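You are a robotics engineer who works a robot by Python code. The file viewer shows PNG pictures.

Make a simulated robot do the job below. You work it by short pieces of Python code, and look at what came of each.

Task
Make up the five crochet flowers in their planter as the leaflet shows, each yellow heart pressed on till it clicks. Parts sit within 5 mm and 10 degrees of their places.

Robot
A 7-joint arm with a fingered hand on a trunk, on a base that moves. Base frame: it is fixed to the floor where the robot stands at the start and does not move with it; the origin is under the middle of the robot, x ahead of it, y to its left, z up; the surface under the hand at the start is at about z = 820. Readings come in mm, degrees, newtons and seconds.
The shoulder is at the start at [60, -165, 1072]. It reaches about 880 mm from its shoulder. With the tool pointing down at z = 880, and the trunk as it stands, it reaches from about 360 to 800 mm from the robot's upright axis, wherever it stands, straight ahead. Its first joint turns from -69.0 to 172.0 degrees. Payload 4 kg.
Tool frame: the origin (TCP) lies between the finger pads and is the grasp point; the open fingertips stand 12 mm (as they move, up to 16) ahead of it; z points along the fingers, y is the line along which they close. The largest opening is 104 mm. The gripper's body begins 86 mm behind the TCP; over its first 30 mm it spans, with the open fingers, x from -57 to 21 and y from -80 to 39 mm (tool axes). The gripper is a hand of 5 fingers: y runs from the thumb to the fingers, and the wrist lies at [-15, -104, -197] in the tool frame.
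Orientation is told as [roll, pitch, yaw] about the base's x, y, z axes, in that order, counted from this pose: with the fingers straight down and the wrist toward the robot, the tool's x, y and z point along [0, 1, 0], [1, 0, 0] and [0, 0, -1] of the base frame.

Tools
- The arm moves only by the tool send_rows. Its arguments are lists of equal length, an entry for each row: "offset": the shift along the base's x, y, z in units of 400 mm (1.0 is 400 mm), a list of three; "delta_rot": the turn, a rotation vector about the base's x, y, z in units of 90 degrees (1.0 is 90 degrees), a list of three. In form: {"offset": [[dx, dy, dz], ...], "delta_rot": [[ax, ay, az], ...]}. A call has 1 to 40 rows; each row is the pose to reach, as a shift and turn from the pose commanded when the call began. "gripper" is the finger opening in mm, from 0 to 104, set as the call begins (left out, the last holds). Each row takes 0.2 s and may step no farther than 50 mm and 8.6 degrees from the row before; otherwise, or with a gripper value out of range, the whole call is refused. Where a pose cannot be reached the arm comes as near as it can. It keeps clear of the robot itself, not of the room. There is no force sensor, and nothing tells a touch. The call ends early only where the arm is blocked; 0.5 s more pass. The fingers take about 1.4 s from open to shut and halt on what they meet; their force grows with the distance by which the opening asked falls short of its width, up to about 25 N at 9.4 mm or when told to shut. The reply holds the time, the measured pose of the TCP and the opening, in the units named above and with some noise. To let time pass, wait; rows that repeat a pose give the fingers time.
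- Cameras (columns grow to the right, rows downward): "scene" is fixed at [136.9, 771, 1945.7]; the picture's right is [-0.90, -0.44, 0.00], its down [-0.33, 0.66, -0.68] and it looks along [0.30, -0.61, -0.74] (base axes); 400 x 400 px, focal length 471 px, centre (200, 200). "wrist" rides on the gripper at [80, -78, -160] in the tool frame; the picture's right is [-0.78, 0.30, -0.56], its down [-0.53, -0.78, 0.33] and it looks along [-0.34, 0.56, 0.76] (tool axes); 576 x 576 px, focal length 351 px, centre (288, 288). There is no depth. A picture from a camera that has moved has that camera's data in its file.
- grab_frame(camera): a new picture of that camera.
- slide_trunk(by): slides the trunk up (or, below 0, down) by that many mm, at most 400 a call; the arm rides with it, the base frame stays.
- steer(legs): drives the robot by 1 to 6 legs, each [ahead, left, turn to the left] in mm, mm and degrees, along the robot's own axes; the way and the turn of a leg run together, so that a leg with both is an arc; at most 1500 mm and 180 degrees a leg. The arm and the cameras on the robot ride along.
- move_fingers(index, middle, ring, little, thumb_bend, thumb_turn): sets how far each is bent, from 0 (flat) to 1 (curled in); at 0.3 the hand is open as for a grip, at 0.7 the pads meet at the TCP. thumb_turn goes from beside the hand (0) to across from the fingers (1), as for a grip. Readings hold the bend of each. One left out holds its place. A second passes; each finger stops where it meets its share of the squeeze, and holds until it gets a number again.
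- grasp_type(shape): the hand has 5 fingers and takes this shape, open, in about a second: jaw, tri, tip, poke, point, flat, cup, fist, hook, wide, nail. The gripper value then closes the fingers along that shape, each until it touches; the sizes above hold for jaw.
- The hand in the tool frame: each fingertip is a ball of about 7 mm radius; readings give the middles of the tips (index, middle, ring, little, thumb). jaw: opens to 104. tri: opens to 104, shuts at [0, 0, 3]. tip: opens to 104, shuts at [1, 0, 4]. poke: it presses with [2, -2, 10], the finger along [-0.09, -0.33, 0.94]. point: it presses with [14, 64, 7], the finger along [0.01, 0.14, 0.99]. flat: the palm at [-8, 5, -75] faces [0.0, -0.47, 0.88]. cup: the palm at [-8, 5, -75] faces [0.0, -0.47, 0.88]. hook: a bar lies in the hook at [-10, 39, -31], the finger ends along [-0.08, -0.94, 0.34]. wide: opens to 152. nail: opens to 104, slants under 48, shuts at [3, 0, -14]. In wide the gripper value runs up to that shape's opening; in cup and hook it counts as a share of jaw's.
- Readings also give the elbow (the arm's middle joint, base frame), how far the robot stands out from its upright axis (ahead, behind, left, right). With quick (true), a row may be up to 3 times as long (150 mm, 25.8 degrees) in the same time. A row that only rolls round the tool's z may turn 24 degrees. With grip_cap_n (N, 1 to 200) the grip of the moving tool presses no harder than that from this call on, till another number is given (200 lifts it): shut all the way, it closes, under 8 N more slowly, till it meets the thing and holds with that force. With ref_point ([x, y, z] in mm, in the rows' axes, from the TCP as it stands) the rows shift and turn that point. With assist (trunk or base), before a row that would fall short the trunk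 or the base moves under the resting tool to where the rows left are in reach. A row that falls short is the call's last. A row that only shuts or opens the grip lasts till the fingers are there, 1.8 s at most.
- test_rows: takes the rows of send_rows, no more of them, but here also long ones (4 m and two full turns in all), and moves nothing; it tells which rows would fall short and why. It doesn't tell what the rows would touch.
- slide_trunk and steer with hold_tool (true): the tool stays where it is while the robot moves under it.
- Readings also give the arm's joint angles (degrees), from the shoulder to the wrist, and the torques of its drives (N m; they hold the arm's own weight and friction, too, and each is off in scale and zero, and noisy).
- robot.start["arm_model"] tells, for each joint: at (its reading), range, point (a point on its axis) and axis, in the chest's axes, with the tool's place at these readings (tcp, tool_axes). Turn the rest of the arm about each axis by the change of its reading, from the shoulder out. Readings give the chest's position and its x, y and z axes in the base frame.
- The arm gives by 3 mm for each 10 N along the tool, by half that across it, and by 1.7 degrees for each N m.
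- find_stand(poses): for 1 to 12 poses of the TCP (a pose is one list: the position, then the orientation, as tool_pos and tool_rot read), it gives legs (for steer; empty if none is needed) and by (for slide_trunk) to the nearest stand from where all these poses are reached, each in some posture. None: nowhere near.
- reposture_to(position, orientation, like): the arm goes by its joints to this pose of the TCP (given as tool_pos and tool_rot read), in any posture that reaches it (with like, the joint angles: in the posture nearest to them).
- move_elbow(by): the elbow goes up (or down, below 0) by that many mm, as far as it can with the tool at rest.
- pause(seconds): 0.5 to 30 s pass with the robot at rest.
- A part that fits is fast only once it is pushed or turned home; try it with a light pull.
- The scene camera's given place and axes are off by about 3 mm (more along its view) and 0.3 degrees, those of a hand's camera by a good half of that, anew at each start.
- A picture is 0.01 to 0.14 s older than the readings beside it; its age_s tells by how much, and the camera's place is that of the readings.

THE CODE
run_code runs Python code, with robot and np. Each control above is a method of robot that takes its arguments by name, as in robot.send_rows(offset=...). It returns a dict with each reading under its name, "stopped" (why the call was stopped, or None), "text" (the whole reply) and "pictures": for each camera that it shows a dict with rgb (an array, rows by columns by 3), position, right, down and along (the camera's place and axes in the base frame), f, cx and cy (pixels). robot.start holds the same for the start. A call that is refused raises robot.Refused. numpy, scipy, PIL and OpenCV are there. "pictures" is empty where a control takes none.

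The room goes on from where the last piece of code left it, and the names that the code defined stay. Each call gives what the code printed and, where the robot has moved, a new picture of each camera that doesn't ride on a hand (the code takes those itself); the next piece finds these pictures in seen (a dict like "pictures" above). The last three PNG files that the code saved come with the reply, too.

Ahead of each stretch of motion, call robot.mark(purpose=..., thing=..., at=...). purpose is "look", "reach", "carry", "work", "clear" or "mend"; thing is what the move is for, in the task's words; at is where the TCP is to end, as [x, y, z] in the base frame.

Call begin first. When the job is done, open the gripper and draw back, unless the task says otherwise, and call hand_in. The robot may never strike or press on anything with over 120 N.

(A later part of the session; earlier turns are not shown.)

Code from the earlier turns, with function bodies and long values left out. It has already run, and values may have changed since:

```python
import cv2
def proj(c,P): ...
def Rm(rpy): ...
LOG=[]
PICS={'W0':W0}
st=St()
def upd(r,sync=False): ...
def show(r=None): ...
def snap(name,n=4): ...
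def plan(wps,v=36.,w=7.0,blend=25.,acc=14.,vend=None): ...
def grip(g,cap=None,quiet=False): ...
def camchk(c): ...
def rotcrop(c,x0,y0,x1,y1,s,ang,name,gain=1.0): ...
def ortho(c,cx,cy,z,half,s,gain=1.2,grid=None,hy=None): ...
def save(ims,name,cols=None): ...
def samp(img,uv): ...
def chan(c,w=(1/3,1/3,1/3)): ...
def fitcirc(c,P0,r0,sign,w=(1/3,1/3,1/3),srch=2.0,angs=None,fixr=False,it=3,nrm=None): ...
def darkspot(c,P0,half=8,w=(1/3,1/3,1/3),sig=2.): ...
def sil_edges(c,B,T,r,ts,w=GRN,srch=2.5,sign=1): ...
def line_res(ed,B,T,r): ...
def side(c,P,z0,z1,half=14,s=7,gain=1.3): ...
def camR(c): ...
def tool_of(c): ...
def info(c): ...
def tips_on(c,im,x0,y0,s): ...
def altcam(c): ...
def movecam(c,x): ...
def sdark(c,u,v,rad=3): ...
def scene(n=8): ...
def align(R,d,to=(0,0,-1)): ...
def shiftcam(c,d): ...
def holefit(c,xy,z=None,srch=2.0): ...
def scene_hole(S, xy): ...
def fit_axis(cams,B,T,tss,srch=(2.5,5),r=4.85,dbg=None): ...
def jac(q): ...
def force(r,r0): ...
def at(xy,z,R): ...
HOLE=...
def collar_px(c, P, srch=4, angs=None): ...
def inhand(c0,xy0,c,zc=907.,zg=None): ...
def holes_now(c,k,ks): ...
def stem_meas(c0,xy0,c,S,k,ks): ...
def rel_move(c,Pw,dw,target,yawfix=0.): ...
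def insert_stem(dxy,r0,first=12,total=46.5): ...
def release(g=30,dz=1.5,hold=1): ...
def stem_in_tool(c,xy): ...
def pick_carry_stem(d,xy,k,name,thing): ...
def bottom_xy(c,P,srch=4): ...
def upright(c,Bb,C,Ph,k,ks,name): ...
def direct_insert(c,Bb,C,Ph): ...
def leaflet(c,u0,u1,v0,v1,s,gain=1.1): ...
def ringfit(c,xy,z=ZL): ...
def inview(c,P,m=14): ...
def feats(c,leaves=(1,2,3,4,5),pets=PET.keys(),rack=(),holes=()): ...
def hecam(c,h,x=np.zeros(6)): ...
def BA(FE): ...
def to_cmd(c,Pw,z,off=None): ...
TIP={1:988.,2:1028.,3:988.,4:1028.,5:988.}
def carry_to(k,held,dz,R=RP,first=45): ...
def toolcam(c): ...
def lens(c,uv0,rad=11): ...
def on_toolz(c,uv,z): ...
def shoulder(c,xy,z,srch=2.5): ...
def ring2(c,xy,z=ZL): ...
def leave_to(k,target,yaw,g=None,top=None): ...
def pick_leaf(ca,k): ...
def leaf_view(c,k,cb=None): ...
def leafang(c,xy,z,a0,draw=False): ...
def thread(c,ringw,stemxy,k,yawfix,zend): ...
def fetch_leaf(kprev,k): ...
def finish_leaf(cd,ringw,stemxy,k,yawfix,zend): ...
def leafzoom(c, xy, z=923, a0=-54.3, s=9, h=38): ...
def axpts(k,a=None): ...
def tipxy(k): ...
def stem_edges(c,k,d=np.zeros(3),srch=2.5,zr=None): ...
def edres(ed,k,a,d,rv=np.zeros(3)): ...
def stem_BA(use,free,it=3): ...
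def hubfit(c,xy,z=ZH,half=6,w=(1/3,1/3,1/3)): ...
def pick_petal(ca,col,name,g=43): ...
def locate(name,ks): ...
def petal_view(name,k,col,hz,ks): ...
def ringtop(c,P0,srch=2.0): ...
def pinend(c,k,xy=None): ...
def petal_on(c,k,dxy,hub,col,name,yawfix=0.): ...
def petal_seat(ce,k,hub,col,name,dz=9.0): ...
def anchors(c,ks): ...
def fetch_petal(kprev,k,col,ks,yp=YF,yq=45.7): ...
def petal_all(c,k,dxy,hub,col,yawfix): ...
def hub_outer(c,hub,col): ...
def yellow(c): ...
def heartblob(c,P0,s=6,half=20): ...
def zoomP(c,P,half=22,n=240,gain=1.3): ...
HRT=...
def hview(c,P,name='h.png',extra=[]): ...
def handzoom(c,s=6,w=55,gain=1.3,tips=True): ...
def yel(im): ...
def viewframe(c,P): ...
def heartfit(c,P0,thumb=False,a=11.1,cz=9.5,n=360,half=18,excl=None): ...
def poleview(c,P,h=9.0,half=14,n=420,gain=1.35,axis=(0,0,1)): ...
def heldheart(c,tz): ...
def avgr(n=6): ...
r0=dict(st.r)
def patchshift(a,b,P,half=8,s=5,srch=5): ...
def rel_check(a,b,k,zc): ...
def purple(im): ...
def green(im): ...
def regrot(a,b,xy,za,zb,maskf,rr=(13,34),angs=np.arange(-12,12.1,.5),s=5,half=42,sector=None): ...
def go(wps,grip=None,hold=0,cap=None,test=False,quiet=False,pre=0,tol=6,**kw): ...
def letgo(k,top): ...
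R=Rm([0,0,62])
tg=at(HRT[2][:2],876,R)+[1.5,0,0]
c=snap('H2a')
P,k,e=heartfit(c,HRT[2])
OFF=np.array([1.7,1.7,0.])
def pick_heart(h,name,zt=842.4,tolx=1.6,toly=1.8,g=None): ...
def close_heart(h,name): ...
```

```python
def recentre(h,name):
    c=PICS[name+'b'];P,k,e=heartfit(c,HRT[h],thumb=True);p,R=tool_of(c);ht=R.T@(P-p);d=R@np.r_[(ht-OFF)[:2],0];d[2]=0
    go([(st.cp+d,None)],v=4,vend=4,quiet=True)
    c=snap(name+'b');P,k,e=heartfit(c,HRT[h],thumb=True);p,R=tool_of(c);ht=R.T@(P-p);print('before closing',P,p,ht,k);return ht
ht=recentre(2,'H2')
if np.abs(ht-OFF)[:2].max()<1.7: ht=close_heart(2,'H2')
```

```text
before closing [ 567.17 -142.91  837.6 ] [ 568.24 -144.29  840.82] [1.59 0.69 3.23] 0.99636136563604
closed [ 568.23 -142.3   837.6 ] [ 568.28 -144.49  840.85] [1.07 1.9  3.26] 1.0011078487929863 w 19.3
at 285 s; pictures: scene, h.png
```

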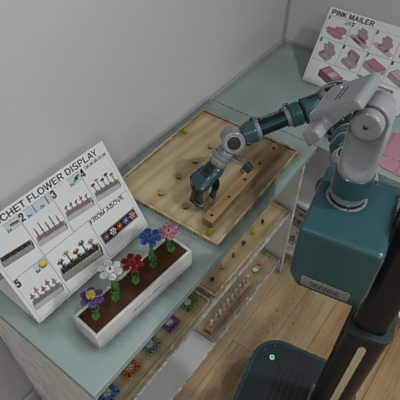

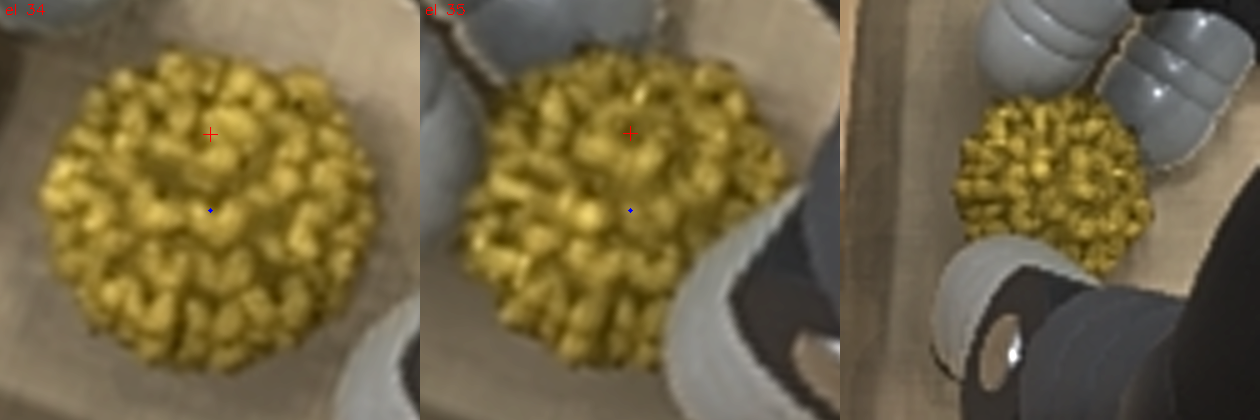

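```python
print([l['tool_pos'] for l in LOG[-8:]])
def carry_heart(k,name,ht,yaw,R=None):
    R=Rm([0,0,yaw]) if R is None else R
    robot.mark(purpose='carry',thing='yellow heart',at=(np.r_[HOLE[k],TIP[k]+.5]-R@ht).tolist())
    carry_to(k,ht,29,R=R,first=50)
    return look_pin(k,name,ht)
def look_pin(k,name,ht):
    c=snap(name+'d');P,h2,sc,e=heldheart(c,ht[2]);Pp,e2,an=pinend(c,k)
    print('heart',P,h2,sc,'pin',Pp,e2,'pin-heart',(Pp-P)[:2],'tool',tool_of(c)[0],st.pos,st.cp)
    anchors(c,[j for j in (k-1,k,k+1) if j in HOLE])
    save([c['rgb'],cv2.resize(poleview(c,P),(576,576)),handzoom(c,w=72,s=4,tips=False)],'h.png')
    return P,Pp
ht=np.array([1.07,1.9,3.3])
P,Pp=carry_heart(3,'H2',ht,20)
```

```text
[[621.9, 356.5, 997.7], [622.9, 357.1, 991.8], [622.3, 357.3, 994.3], [622.6, 356.8, 994.2], [566.6, -144.1, 874.9], [568.4, -148.7, 842.0], [567.3, -145.4, 841.8], [567.3, -145.7, 841.7]]
t 288.7 pos [587.9, 230.7, 1018.1] rot [0.0, -0.1, 20.0] w 15.1 stopped None 
  q [94.9, 9.9, -89.6, 105.8, 58.6, -81.6, 78.7] elbow [506.8, -138.1, 1216.4] chest [112.2, 64.2, 1184.9] 
  tips [[8.9, 12.8, 3.5], [-8.6, 14.8, 2.4], [-25.8, -4.8, -65.4], [-36.7, -5.9, -70.0], [0.8, -14.7, 3.2]] 
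  tq [16.33, 0.86, 7.46, -0.13, -0.78, 0.22, 0.03]
heart [ 589.12  232.86 1013.65] [1.96 1.17 3.3 ] 0.9799703368919763 pin [589.57 231.42 985.7 ] 0.1874680594587994 pin-heart [ 0.45 -1.44] tool [ 588.69  230.62 1016.95] [ 587.9  230.7 1018.1] [ 589.28  229.34 1020.3 ]
  ring 2 [-0.35 -0.11] 0.06  pin 2 [-0.86 -0.48] 0.13 38
  ring 3 [-3.42  2.22] 0.21  pin 3 [-0.69  0.56] 0.19 31
  ring 4 [-0.91  0.67] 0.15  pin 4 [-1.1   0.79] 0.19 43
at 289 s; pictures: scene, h.png
```

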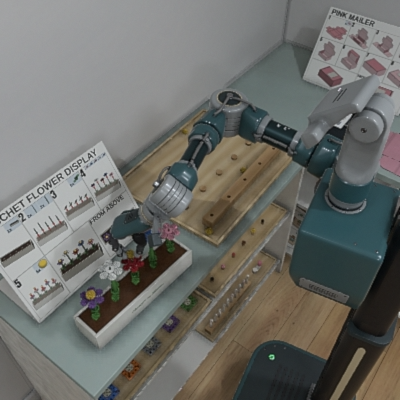

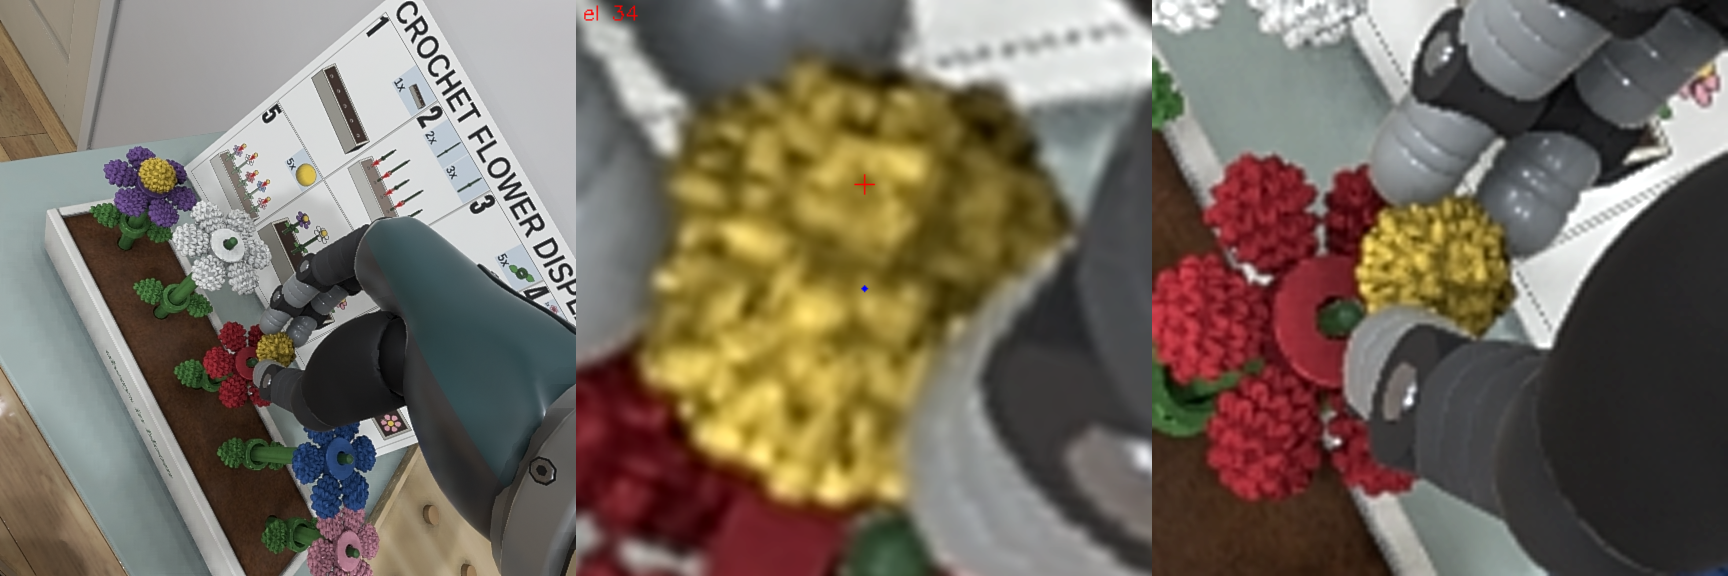

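```python
def thread_heart(k,name,d,ht,zc=None):
    global r0
    r0=dict(st.r);zc=TIP[k]+1.5+ht[2] if zc is None else zc      # commanded height at which the heart meets the hub
    t=np.r_[st.cp[:2]+np.array(d)[:2],zc+4.0]
    go([(t+[0,0,11],None),(t,None)],v=6,vend=3,blend=2,quiet=True)
    F=force(st.r,r0);c=snap(name+'e');P,h2,sc,e=heldheart(c,ht[2]);h1=heldheart(PICS[name+'d'],ht[2])[1]
    print('on pin: force',F,'shift in hand',h2-h1,'heart',P,'tool',tool_of(c)[0],st.cp,'w',st.r['width']);anchors(c,[j for j in (k-1,k+1) if j in HOLE])
    ok=F[2]<2.0 and np.linalg.norm(h2-h1)<1.5
    save([handzoom(PICS[name+'d'],w=60,s=6,tips=False),handzoom(c,w=60,s=6,tips=False)],'h.png')
    return ok,zc
def press_heart(k,name,zc,ht,dz=9.5):
    robot.mark(purpose='work',thing='yellow heart',at=np.r_[st.cp[:2],zc-3].tolist())
    go([(np.r_[st.cp[:2],zc-dz],None)],v=3,vend=2.5,quiet=True,tol=12)
    F=force(st.r,r0);c=snap(name+'f');P,h2,sc,e=heldheart(c,ht[2])
    print('pressed: force',F,'in hand',h2,'heart',P,'tool',tool_of(c)[0],st.cp,'w',st.r['width']);anchors(c,[j for j in (k-1,k+1) if j in HOLE])
    save([handzoom(PICS[name+'e'],w=60,s=6,tips=False),handzoom(c,w=60,s=6,tips=False)],'h.png')
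    return F
ht=np.array([1.7,1.4,3.7])
ok,zc=thread_heart(3,'H2',[0.4,-1.4],ht)
if ok: F=press_heart(3,'H2',zc,ht)
```

```text
on pin: force [ 0.75  0.68 -0.58] shift in hand [-0.29 -0.26 -0.  ] heart [590.39 228.1  990.9 ] tool [589.84 226.34 994.6 ] [589.68 227.94 997.2 ] w 15.1
  ring 2 [ 0.48 -1.16] 0.06  pin 2 [ 0.07 -1.53] 0.2 43
  ring 4 [-0.18  0.13] 0.09  pin 4 [-0.67 -0.08] 0.14 47
pressed: force [-0.3  -0.27 11.69] in hand [-0.08  2.54  3.7 ] heart [592.24 229.93 985.19] tool [589.8  229.11 988.87] [589.68 227.94 983.7 ] w 15.5
  ring 2 [ 1.67 -0.7 ] 0.07  pin 2 [ 1.74 -0.92] 0.26 44
  ring 4 [ 0.86 -0.57] 0.18  pin 4 [ 0.97 -1.  ] 0.17 49
at 291 s; pictures: scene, h.png
```

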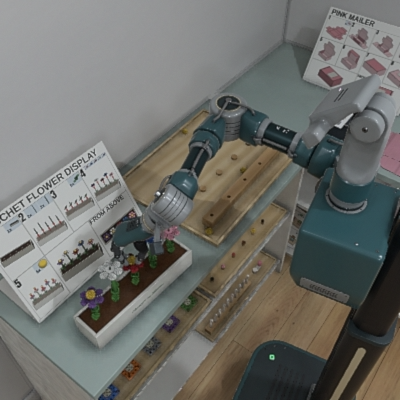

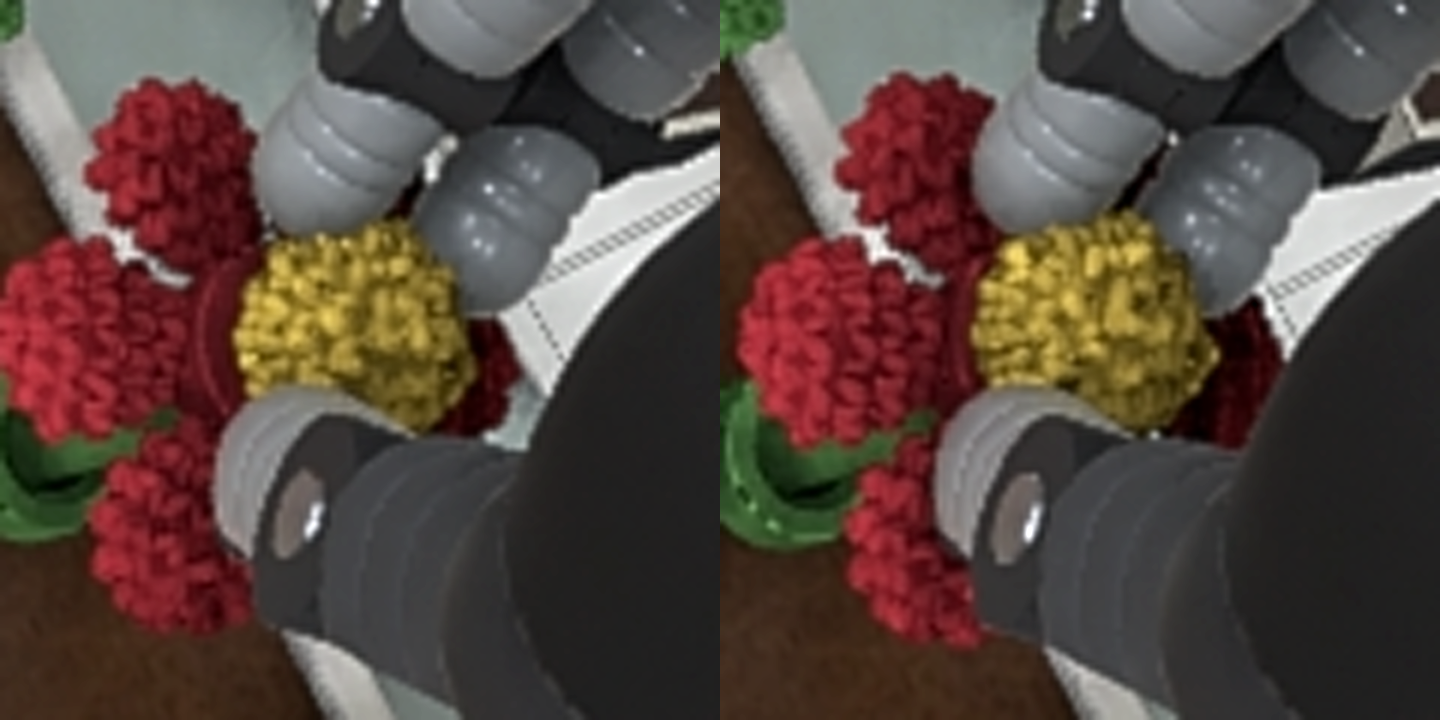

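```python
def pull_heart(k,name,F,ht,extra=2.0):
    z=st.cp[2]+F[2]/1.38+extra
    go([(np.r_[st.cp[:2],z],None)],v=5,vend=3,quiet=True)
    F2=force(st.r,r0);c=snap(name+'g');P,h2,sc,e=heldheart(c,ht[2])
    print('pull: force',F2,'in hand',h2,'tool',tool_of(c)[0],st.cp,'w',st.r['width'])
    rel_check(name+'f',name+'g',k,TIP[k]+.5)
    save([handzoom(PICS[name+'f'],w=60,s=6,tips=False),handzoom(c,w=60,s=6,tips=False)],'h.png')
pull_heart(3,'H2',F,ht)
```

```text
pull: force [0.02 0.33 0.23] in hand [1.02 1.47 3.7 ] tool [590.18 229.31 992.02] [589.68 227.94 994.17] w 15.4
  heart  up 0.4 right 0.0 (0.60)
  petal  up 0.8 right -0.4 (0.90)
  ring   up -0.2 right -0.6 (0.92)
  leaf   up -0.0 right -0.4 (0.94)
  hole   up -0.6 right -0.4 (0.94)
  hole2  up -0.8 right -0.6 (0.97)
  pet2   up -0.8 right -0.4 (0.89)
  hole4  up -1.4 right 0.2 (0.89)
  pet4   up -0.8 right -0.2 (0.97)
at 293 s; pictures: scene, h.png
```

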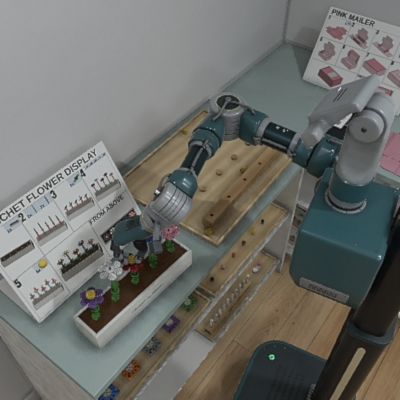

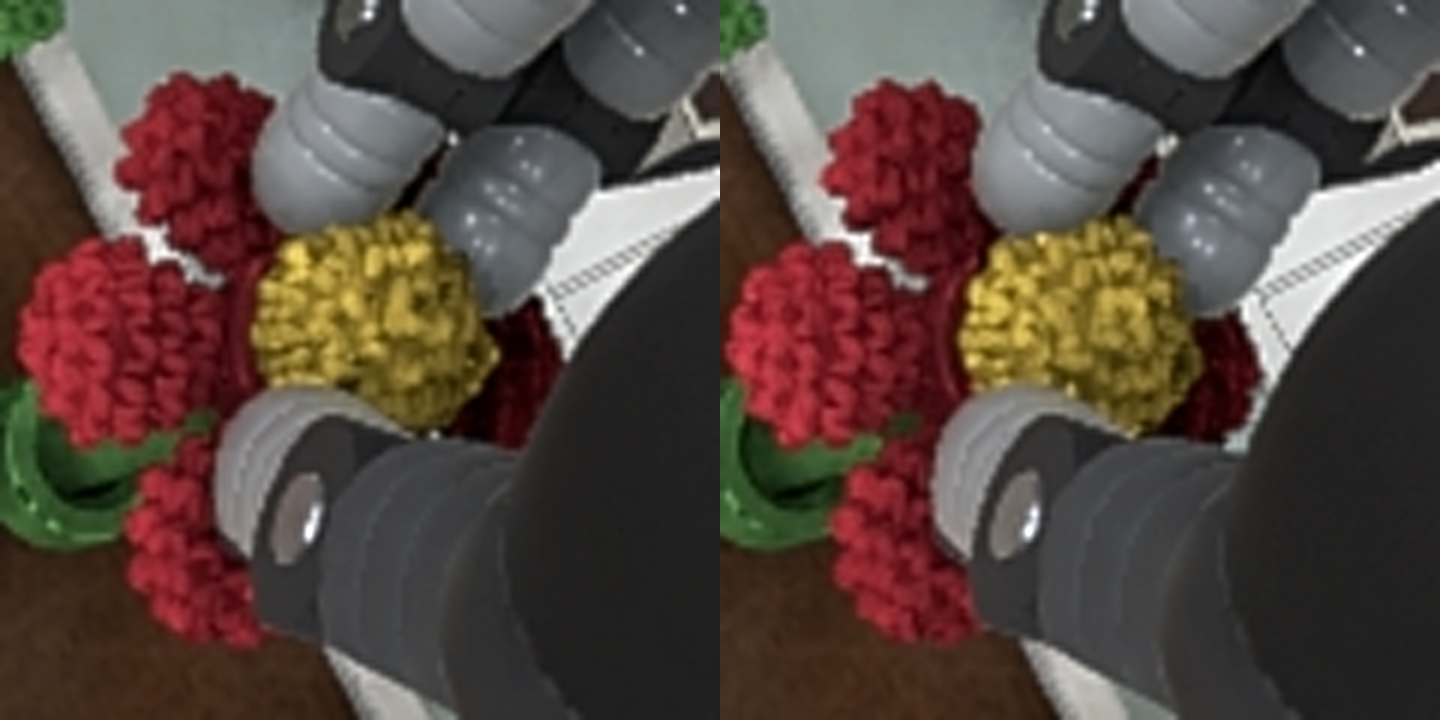

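```python
go([(st.cp+[0,0,2.2],None)],v=3,vend=3,quiet=True)
F2=force(st.r,r0);c=snap('H2h');P,h2,sc,e=heldheart(c,ht[2])
print('pull: force',F2,'in hand',h2,'tool',tool_of(c)[0],st.cp,'w',st.r['width'])
rel_check('H2g','H2h',3,988.5)
save([handzoom(PICS['H2g'],w=60,s=6,tips=False),handzoom(c,w=60,s=6,tips=False)],'h.png')
```

```text
pull: force [ 1.17  1.18 -1.48] in hand [1.07 1.53 3.7 ] tool [588.4  227.82 994.87] [589.68 227.94 996.37] w 15.4
  heart  up 0.8 right 2.2 (0.98)
  petal  up -0.0 right 1.4 (0.89)
  ring   up -0.2 right 1.2 (0.95)
  leaf   up -0.2 right 1.0 (0.94)
  hole   up -0.0 right 0.8 (0.93)
  hole2  up -0.0 right 0.0 (0.97)
  pet2   up 0.2 right 0.0 (0.92)
  hole4  up 0.4 right 0.2 (0.78)
  pet4   up 0.8 right 0.4 (0.96)
at 293 s; pictures: scene, h.png
```

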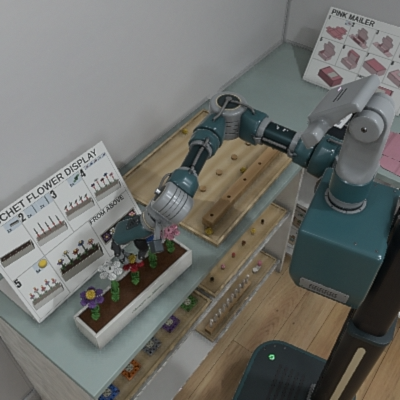

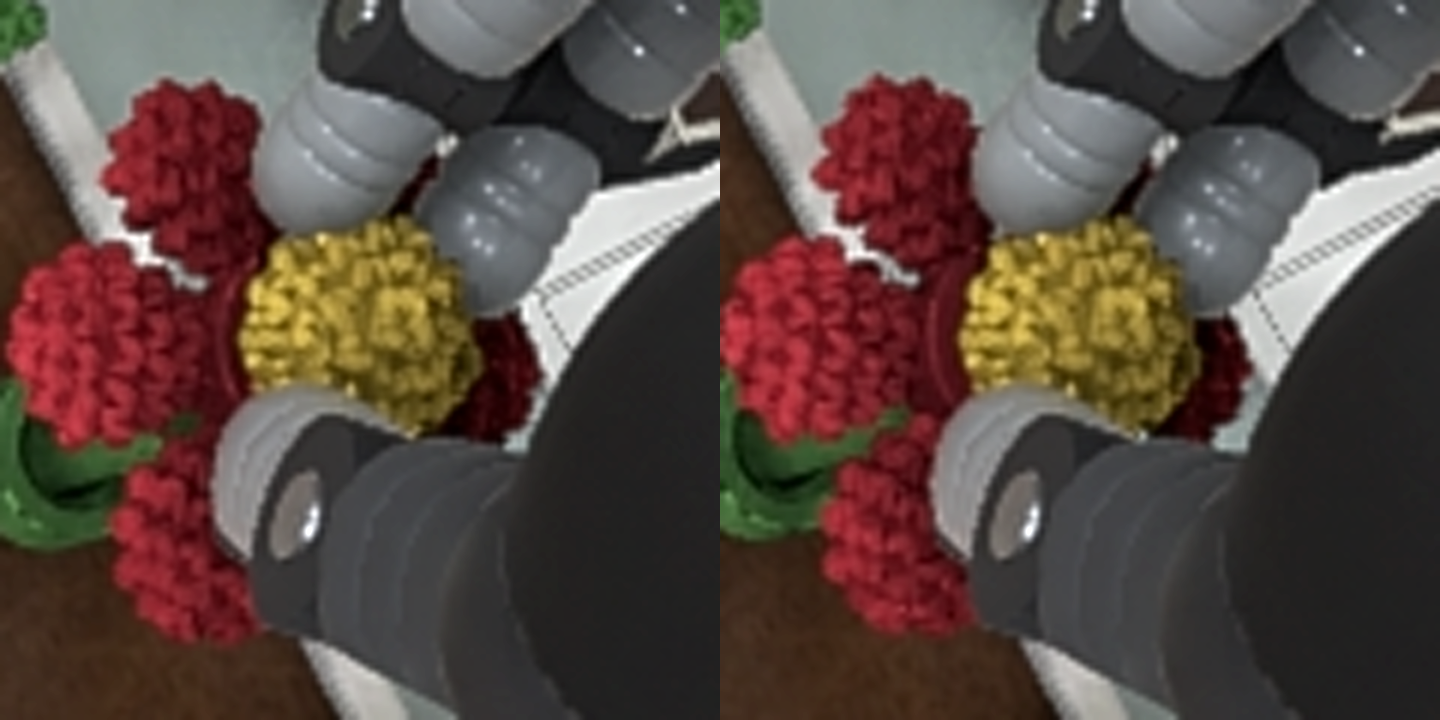

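```python
robot.mark(purpose='mend',thing='yellow heart',at=np.r_[st.cp[:2],996.5].tolist())
p0=st.cp.copy()+[0.3,0.5,0]
go([(p0+[0,0,10],None)],v=6,vend=4,quiet=True)
c=snap('H2i');P,h2,sc,e=heldheart(c,2.4);print('lifted',P,h2,tool_of(c)[0]);anchors(c,[2,4])
go([(p0,None)],v=5,vend=3,quiet=True);print('force',force(st.r,r0))
go([(p0+[0,0,.8],None)],grip=25,hold=1,quiet=True)
c=snap('H2j');p,R=tool_of(c);P,sc,e=heartfit(c,np.r_[HOLE[3],988.7],thumb=True);print('open',P,R.T@(P-p),p,st.pos);anchors(c,[2,4])
save([handzoom(PICS['H2i'],w=60,s=6,tips=False),handzoom(c,w=60,s=6,tips=False)],'h.png')
```

```text
lifted [ 590.14  230.83 1002.13] [1.38 1.05 2.4 ] [ 589.62  229.16 1004.52]
  ring 2 [1.89 1.06] 0.04  pin 2 [1.95 0.79] 0.16 40
  ring 4 [1.12 1.18] 0.1  pin 4 [1.17 0.4 ] 0.27 45
force [ 0.42  0.47 -0.14]
open [591.16 231.7  988.7 ] [2.39 2.96 6.85] [589.18 228.43 995.55] [589.  228.8 995. ]
  ring 2 [1.39 0.12] 0.07  pin 2 [1.14 0.03] 0.25 43
  ring 4 [0.64 0.53] 0.13  pin 4 [0.65 0.17] 0.2 47
at 297 s; pictures: scene, h.png
```

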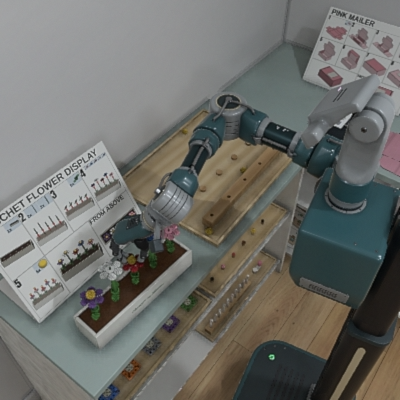

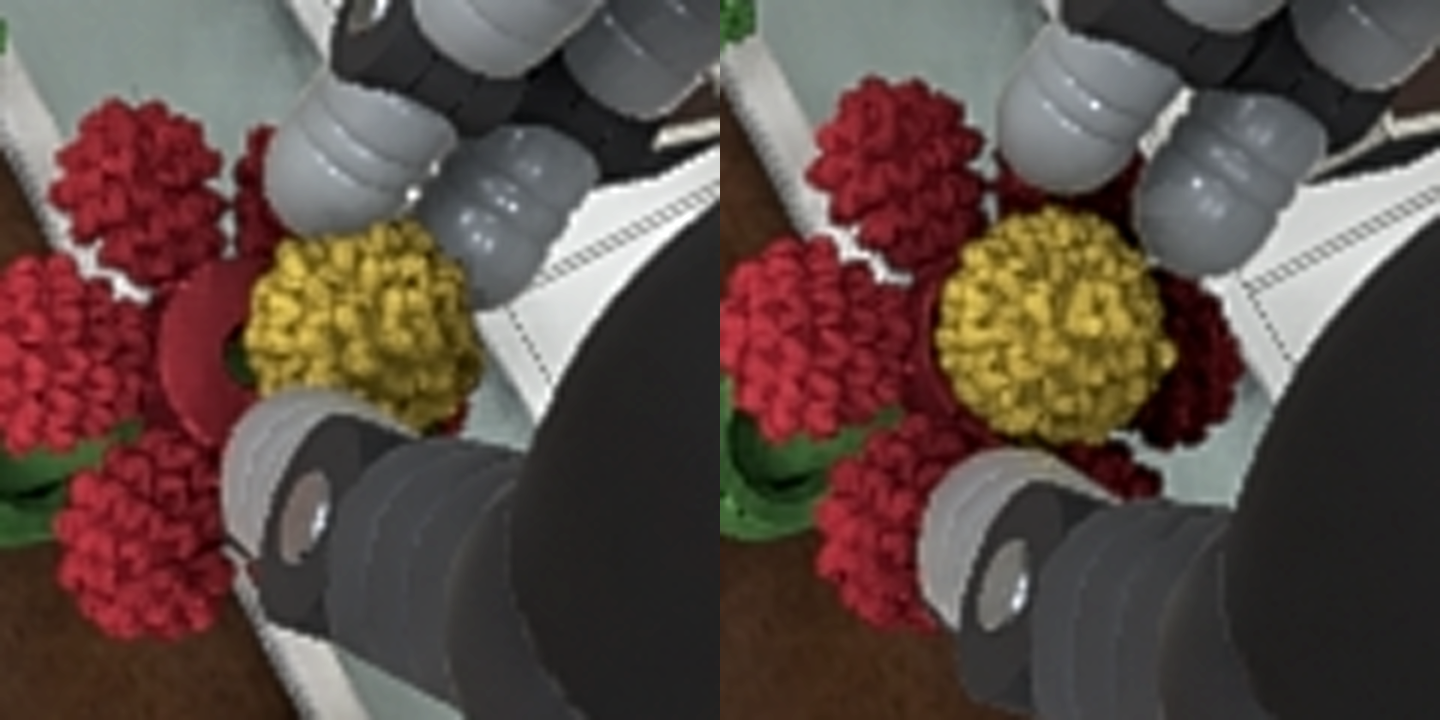

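```python
d=st.cR@np.array([0.7,1.2,0]);go([(st.cp+d,None)],grip=8,cap=9,hold=3,quiet=True)
c=snap('H2e');print('w',st.r['width'],heldheart(c,6.6)[1],force(st.r,r0))
ht=np.array([1.7,1.7,6.6]);zc=st.cp[2]
F=press_heart(3,'H2',zc,ht,dz=12)
```

```text
w 10.8 [ 2.12 -0.53  6.59] [0.37 0.63 0.47]
pressed: force [-0.01  0.51 18.04] in hand [0.05 0.44 6.58] heart [590.65 230.82 986.88] tool [590.19 230.58 993.46] [590.87 229.51 985.17] w 13.4
  ring 2 [ 1.9  -0.27] 0.06  pin 2 [ 1.82 -0.44] 0.22 43
  ring 4 [ 1.18 -0.24] 0.15  pin 4 [ 1.32 -0.62] 0.23 48
at 299 s; pictures: scene, h.png
```

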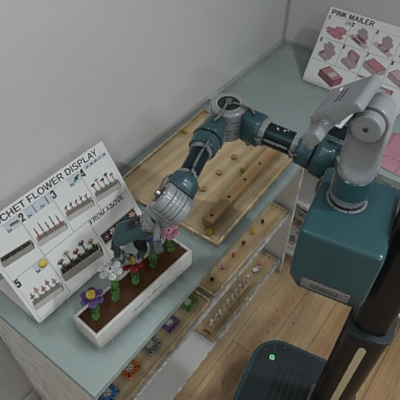

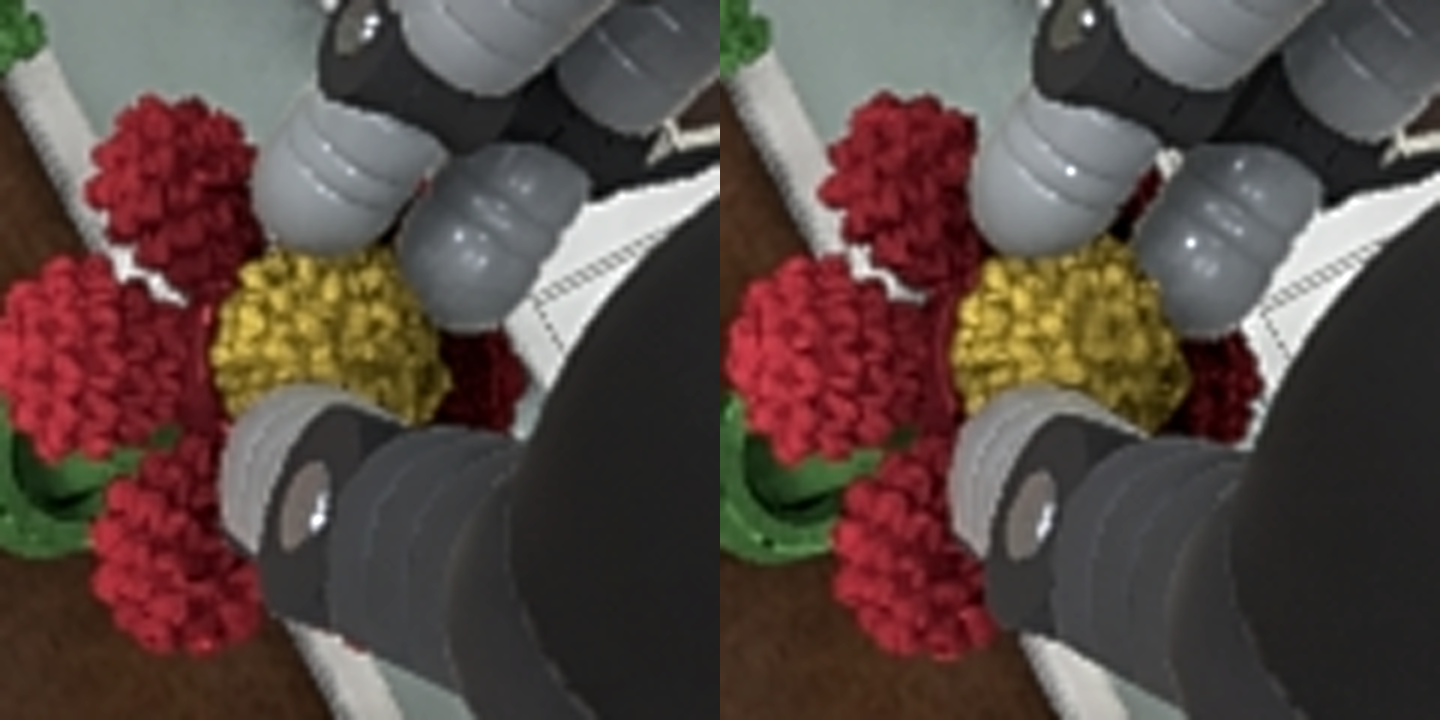

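```python
go([(np.r_[st.cp[:2],999.6],None)],v=5,vend=3,quiet=True)
F2=force(st.r,r0);c=snap('H2g');P,h2,sc,e=heldheart(c,ht[2])
print('pull: force',F2,'in hand',h2,'tool',tool_of(c)[0],st.pos,st.cp,'w',st.r['width'])
rel_check('H2f','H2g',3,988.5);print();rel_check('H2e','H2g',3,988.5)
save([handzoom(PICS['H2e'],w=50,s=6,tips=False),handzoom(PICS['H2f'],w=50,s=6,tips=False),handzoom(c,w=50,s=6,tips=False)],'h.png')
```

```text
pull: force [ 0.48  0.54 -0.89] in hand [ 1.4  -0.29  6.6 ] tool [589.13 228.75 998.25] [588.  230.1 998.4] [590.87 229.51 999.6 ] w 12.3
  heart  up 1.6 right 1.8 (0.77)
  petal  up -0.2 right 1.4 (0.93)
  ring   up -0.8 right 1.4 (0.95)
  leaf   up -0.6 right 1.2 (0.94)
  hole   up -1.2 right 1.2 (0.93)
  hole2  up -1.6 right 0.6 (0.95)
  pet2   up -1.2 right 0.6 (0.88)
  hole4  up -1.0 right 1.4 (0.81)
  pet4   up -0.4 right 1.4 (0.95)

  heart  up 2.2 right 2.6 (0.87)
  petal  up 0.6 right 2.2 (0.91)
  ring   up 0.2 right 2.2 (0.93)
  leaf   up -0.2 right 1.8 (0.94)
  hole   up -0.2 right 1.8 (0.91)
  hole2  up -1.4 right 0.8 (0.96)
  pet2   up -1.0 right 1.2 (0.93)
  hole4  up -0.6 right 1.6 (0.82)
  pet4   up -0.0 right 1.6 (0.95)
at 301 s; pictures: scene, h.png
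```

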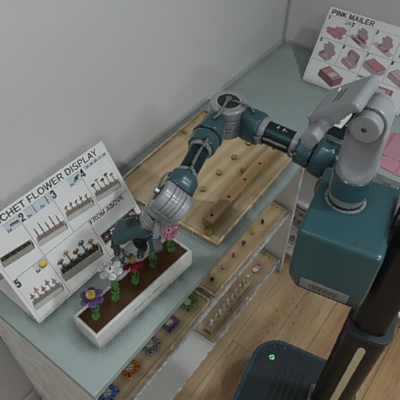

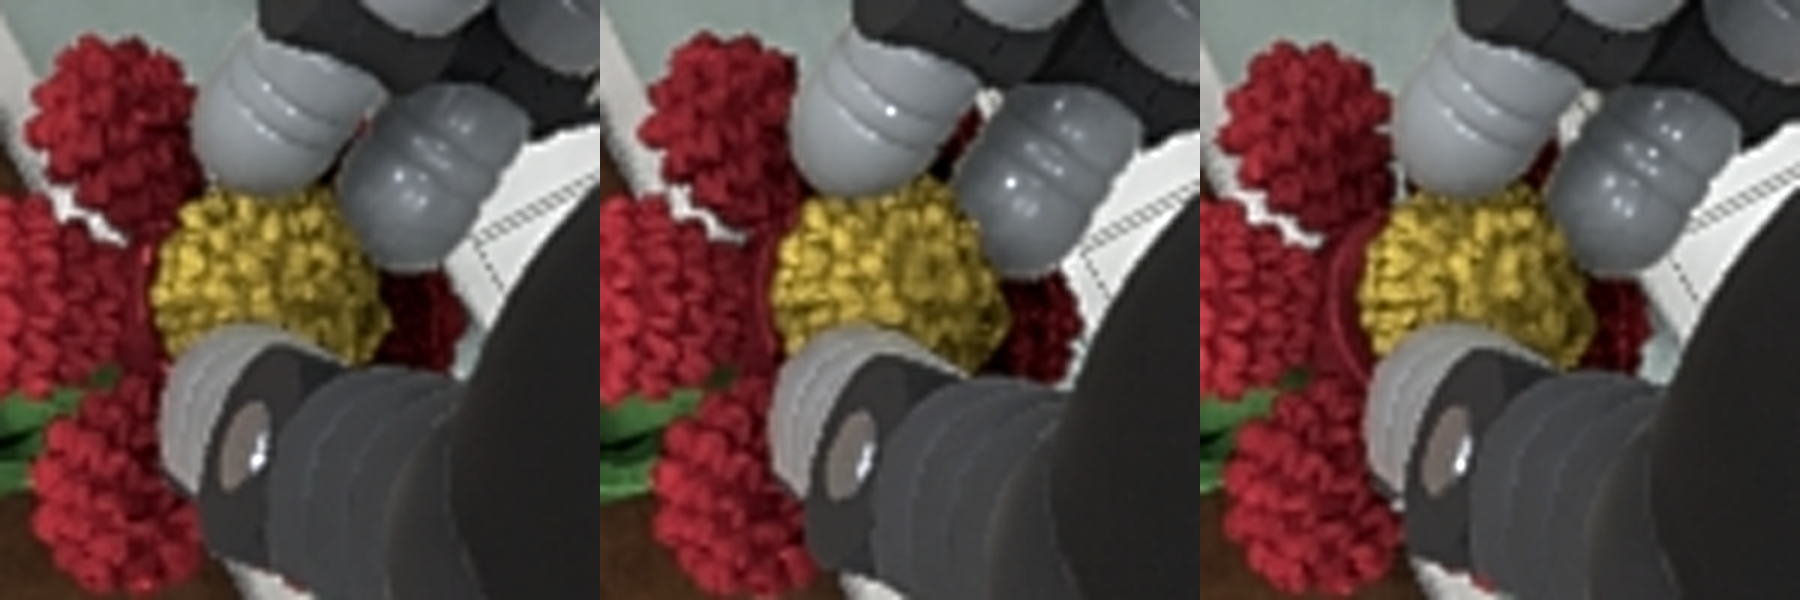

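```python
ims=[]
for nm,k in [('H1f',1),('H1g',1),('H1h',1),('H1j',1),('H1m',1),('H1o',1),('H2d',3),('H2j',3),('H2e',3),('H2f',3),('H2g',3),('H2h',3)]:
    c=PICS[nm];p,R=tool_of(c);P=heartfit(c,p+R@[1.5,1.8,5],thumb=True)[0]
    im=poleview(c,P,half=19,n=420,gain=1.5);cv2.putText(im,nm,(4,32),0,.6,(255,255,255),2);ims.append(im)
save(ims,'h.png',4)
ims=[]
for nm in ['P1f','P1g','P3f','P3g','P5g','P2g','P4g','H1d','H2d','now0']:
    c=PICS[nm]
    for k in range(1,6):
        if (nm[0]=='P' and int(nm[1])==k) or (nm=='now0') or (nm=='H2d' and k in(1,3,5)) or (nm=='H1d' and k==1):
            if inview(c,np.r_[HOLE[k],TIP[k]],15):
                im=side(c,HOLE[k],TIP[k]-28,TIP[k]+12,half=16,s=8);cv2.putText(im,'%s %d'%(nm,k),(60,16),0,.6,(255,255,0),2);ims.append(im)
save(ims,'h2.png',6)
```

```text
at 301 s; pictures: h.png, h2.png
```

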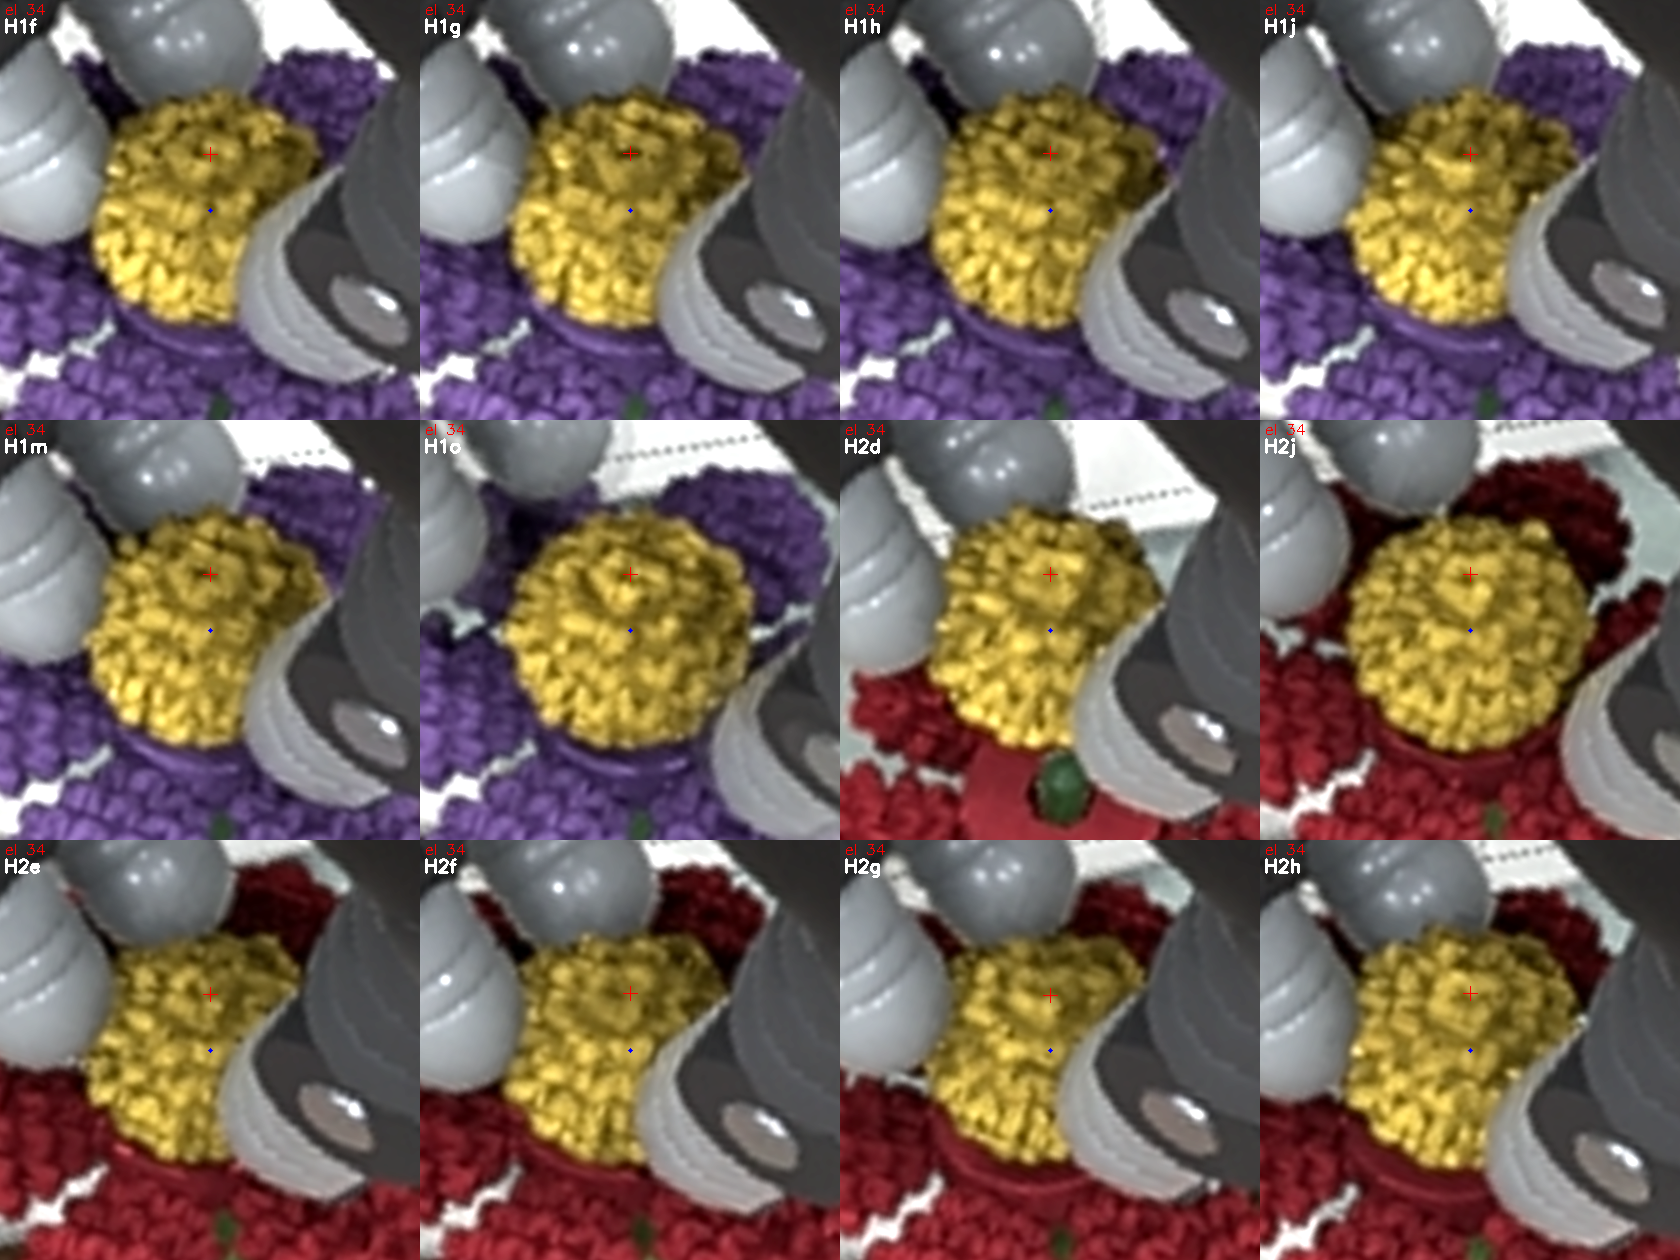

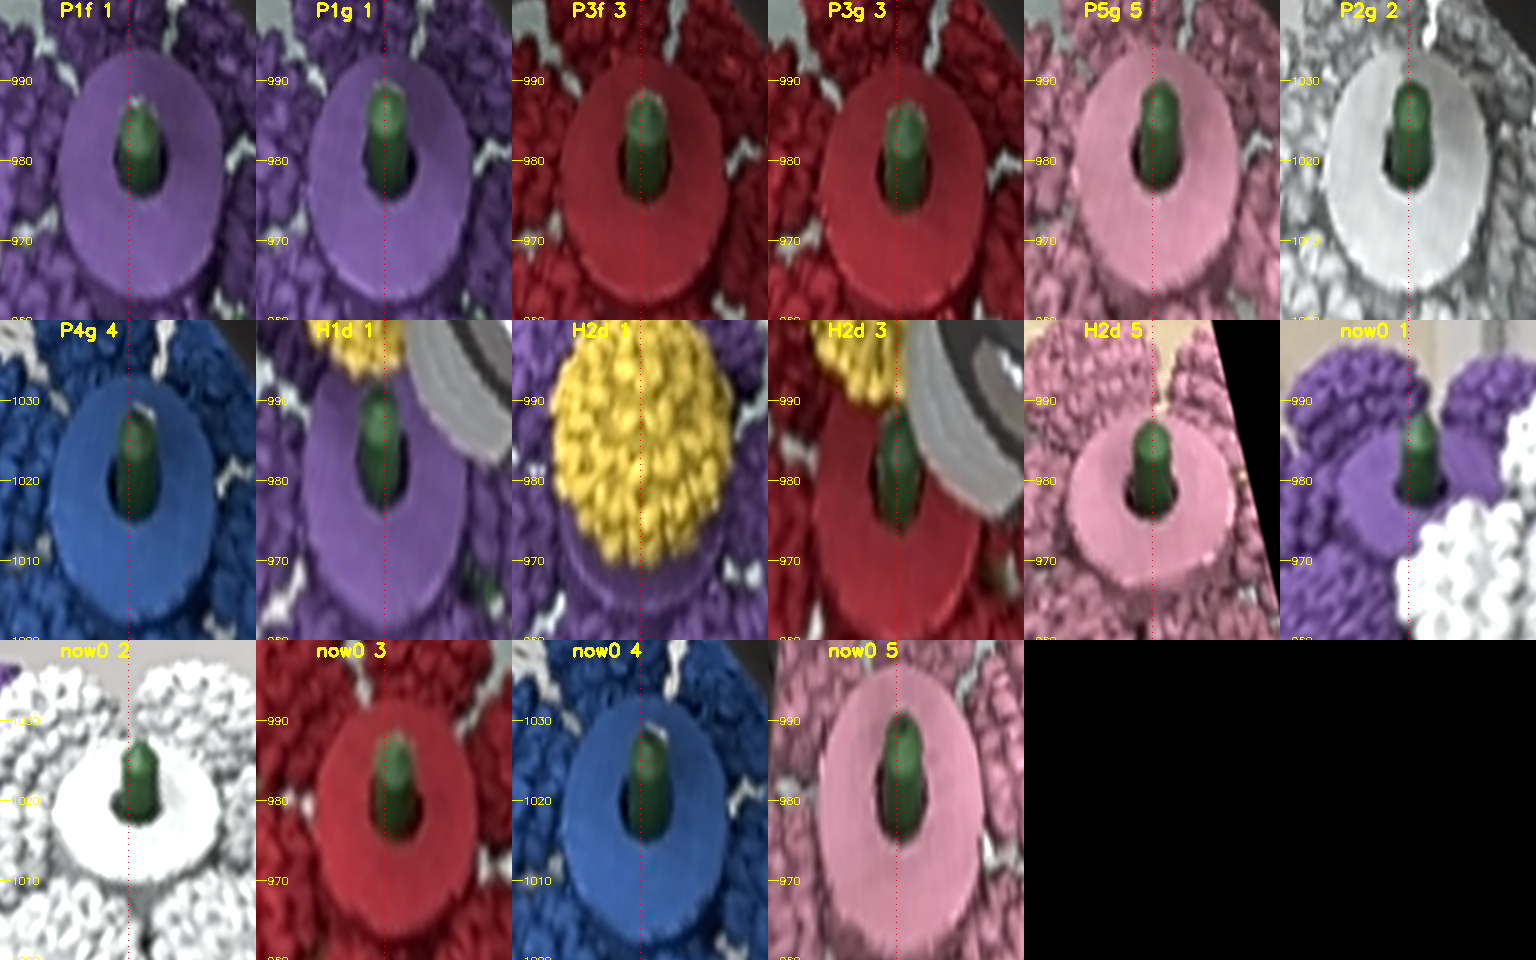

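```python
def imshift(a,b,uv,w,up=8,srch=7,maskf=None):
    x,y=int(uv[0]),int(uv[1])
    A=cv2.resize(a['rgb'][y-w:y+w,x-w:x+w],None,fx=up,fy=up,interpolation=cv2.INTER_CUBIC)
    B=cv2.resize(b['rgb'][y-w-srch:y+w+srch,x-w-srch:x+w+srch],None,fx=up,fy=up,interpolation=cv2.INTER_CUBIC)
    hp=lambda I:(lambda g:cv2.GaussianBlur(g,(0,0),up*.5)-cv2.GaussianBlur(g,(0,0),up*3))(np.log(I.astype(np.float32).sum(2)+30))
    M=cv2.matchTemplate(hp(B),hp(A),cv2.TM_CCOEFF_NORMED);_,mx,_,l=cv2.minMaxLoc(M);return np.array(l)/up-srch,mx
def series(ref,names,k):
    c=PICS[ref];p,R=tool_of(c);P=heartfit(c,p+R@[1.5,1.8,5],thumb=True)[0];uv=proj(c,P);upv=proj(c,P+[0,0,1])-uv;print('px per mm of height',upv)
    e1=upv/np.linalg.norm(upv);e2=np.array([-e1[1],e1[0]]);sc=np.linalg.norm(upv)
    pts={'heart':(uv+[-3,-2],9),'petA':(uv+[-40,2],11),'petB':(uv+[-25,-27],9),'petC':(uv+[-30,34],8)}
    for nm in names:
        o={n:imshift(c,PICS[nm],q,w) for n,(q,w) in pts.items()}
        pet=np.mean([o[n][0] for n in ('petA','petB','petC')],0);d=o['heart'][0]-pet
        print(nm,'heart-petals: height %.1f side %.2f'%(d@e1/sc,d@e2/1.85),{n:(v[0].round(1).tolist(),round(v[1],2)) for n,v in o.items()})
series('H1h',['H1e','H1f','H1g','H1i','H1j','H1k','H1m','H1n','H1o'],1)
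series('H2j',['H2h','H2e','H2f','H2g'],3)
for nm,k in [('H1o',1),('H2j',3),('H2d',1)]:
    c=PICS[nm];P=heartfit(c,np.r_[HOLE[k],988.5])[0];print(nm,P[:2]-tipxy(k),np.degrees(np.arctan2(*(P[:2]-c['position'][:2])[::-1])));anchors(c,[2,4] if k==3 else [2])
```

```text
px per mm of height [ 0.94 -0.36]
H1e heart-petals: height 3.7 side 0.02 {'heart': ([-3.1, 0.9], 0.78), 'petA': ([-6.5, 2.4], 0.81), 'petB': ([-6.4, 2.8], 0.8), 'petC': ([-7.0, 1.4], 0.8)}
H1f heart-petals: height 0.2 side -0.34 {'heart': ([-2.1, -1.0], 0.74), 'petA': ([-2.0, -0.2], 0.82), 'petB': ([-1.9, -0.1], 0.84), 'petC': ([-2.4, -0.6], 0.89)}
H1g heart-petals: height -0.0 side 0.16 {'heart': ([-0.8, 0.6], 0.78), 'petA': ([-0.8, 0.4], 0.84), 'petB': ([-0.6, 0.4], 0.81), 'petC': ([-1.1, 0.2], 0.85)}
H1i heart-petals: height -0.7 side 0.13 {'heart': ([-2.2, 0.9], 0.8), 'petA': ([-1.6, 0.5], 0.8), 'petB': ([-1.5, 0.6], 0.8), 'petC': ([-2.0, 0.1], 0.83)}
H1j heart-petals: height -0.2 side -0.58 {'heart': ([-2.0, 2.2], 0.61), 'petA': ([-1.4, 4.0], 0.66), 'petB': ([-3.5, 2.8], 0.69), 'petC': ([0.6, 2.8], 0.76)}
H1k heart-petals: height -0.5 side -0.30 {'heart': ([-2.6, 2.0], 0.74), 'petA': ([-2.0, 3.0], 0.73), 'petB': ([-3.1, 2.0], 0.72), 'petC': ([-0.8, 2.0], 0.78)}
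H1m heart-petals: height -0.0 side -0.29 {'heart': ([-0.9, 1.5], 0.83), 'petA': ([-0.6, 2.5], 0.75), 'petB': ([-1.9, 1.6], 0.74), 'petC': ([0.5, 1.9], 0.83)}
H1n heart-petals: height -0.6 side 0.11 {'heart': ([-3.5, 1.0], 0.77), 'petA': ([-3.0, 0.6], 0.82), 'petB': ([-2.2, 0.9], 0.82), 'petC': ([-3.6, 0.2], 0.83)}
H1o heart-petals: height -0.6 side 0.06 {'heart': ([-3.4, 2.0], 0.79), 'petA': ([-2.9, 1.8], 0.82), 'petB': ([-2.5, 1.8], 0.73), 'petC': ([-3.1, 1.5], 0.62)}
px per mm of height [ 0.94 -0.36]
H2h heart-petals: height 2.2 side 0.96 {'heart': ([3.6, 1.1], 0.77), 'petA': ([1.1, 0.2], 0.84), 'petB': ([0.9, 0.1], 0.69), 'petC': ([0.9, 0.4], 0.65)}
H2e heart-petals: height -0.1 side -0.00 {'heart': ([-0.9, 3.4], 0.7), 'petA': ([-0.8, 3.2], 0.79), 'petB': ([-0.4, 3.2], 0.74), 'petC': ([-1.1, 3.5], 0.73)}
H2f heart-petals: height 0.4 side -0.06 {'heart': ([2.6, 3.1], 0.8), 'petA': ([2.2, 3.4], 0.82), 'petB': ([2.1, 2.9], 0.6), 'petC': ([2.5, 3.9], 0.77)}
H2g heart-petals: height 2.6 side 0.16 {'heart': ([0.6, 3.2], 0.67), 'petA': ([-1.9, 3.9], 0.85), 'petB': ([-1.8, 4.0], 0.77), 'petC': ([-2.2, 3.9], 0.75)}
H1o [-1.28  0.58] -22.503048188127085
  ring 2 [ 0.08 -0.49] 0.1  pin 2 [-0.26 -1.01] 0.2 47
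H2j [1.04 0.85] -24.022302588614682
  ring 2 [1.39 0.12] 0.07  pin 2 [1.14 0.03] 0.25 43
  ring 4 [0.64 0.53] 0.13  pin 4 [0.65 0.17] 0.2 47
H2d [-1.31 -0.41] 30.088362882249253
  ring 2 [-0.35 -0.11] 0.06  pin 2 [-0.86 -0.48] 0.13 38
at 301 s; pictures: none, as the robot has not moved
```

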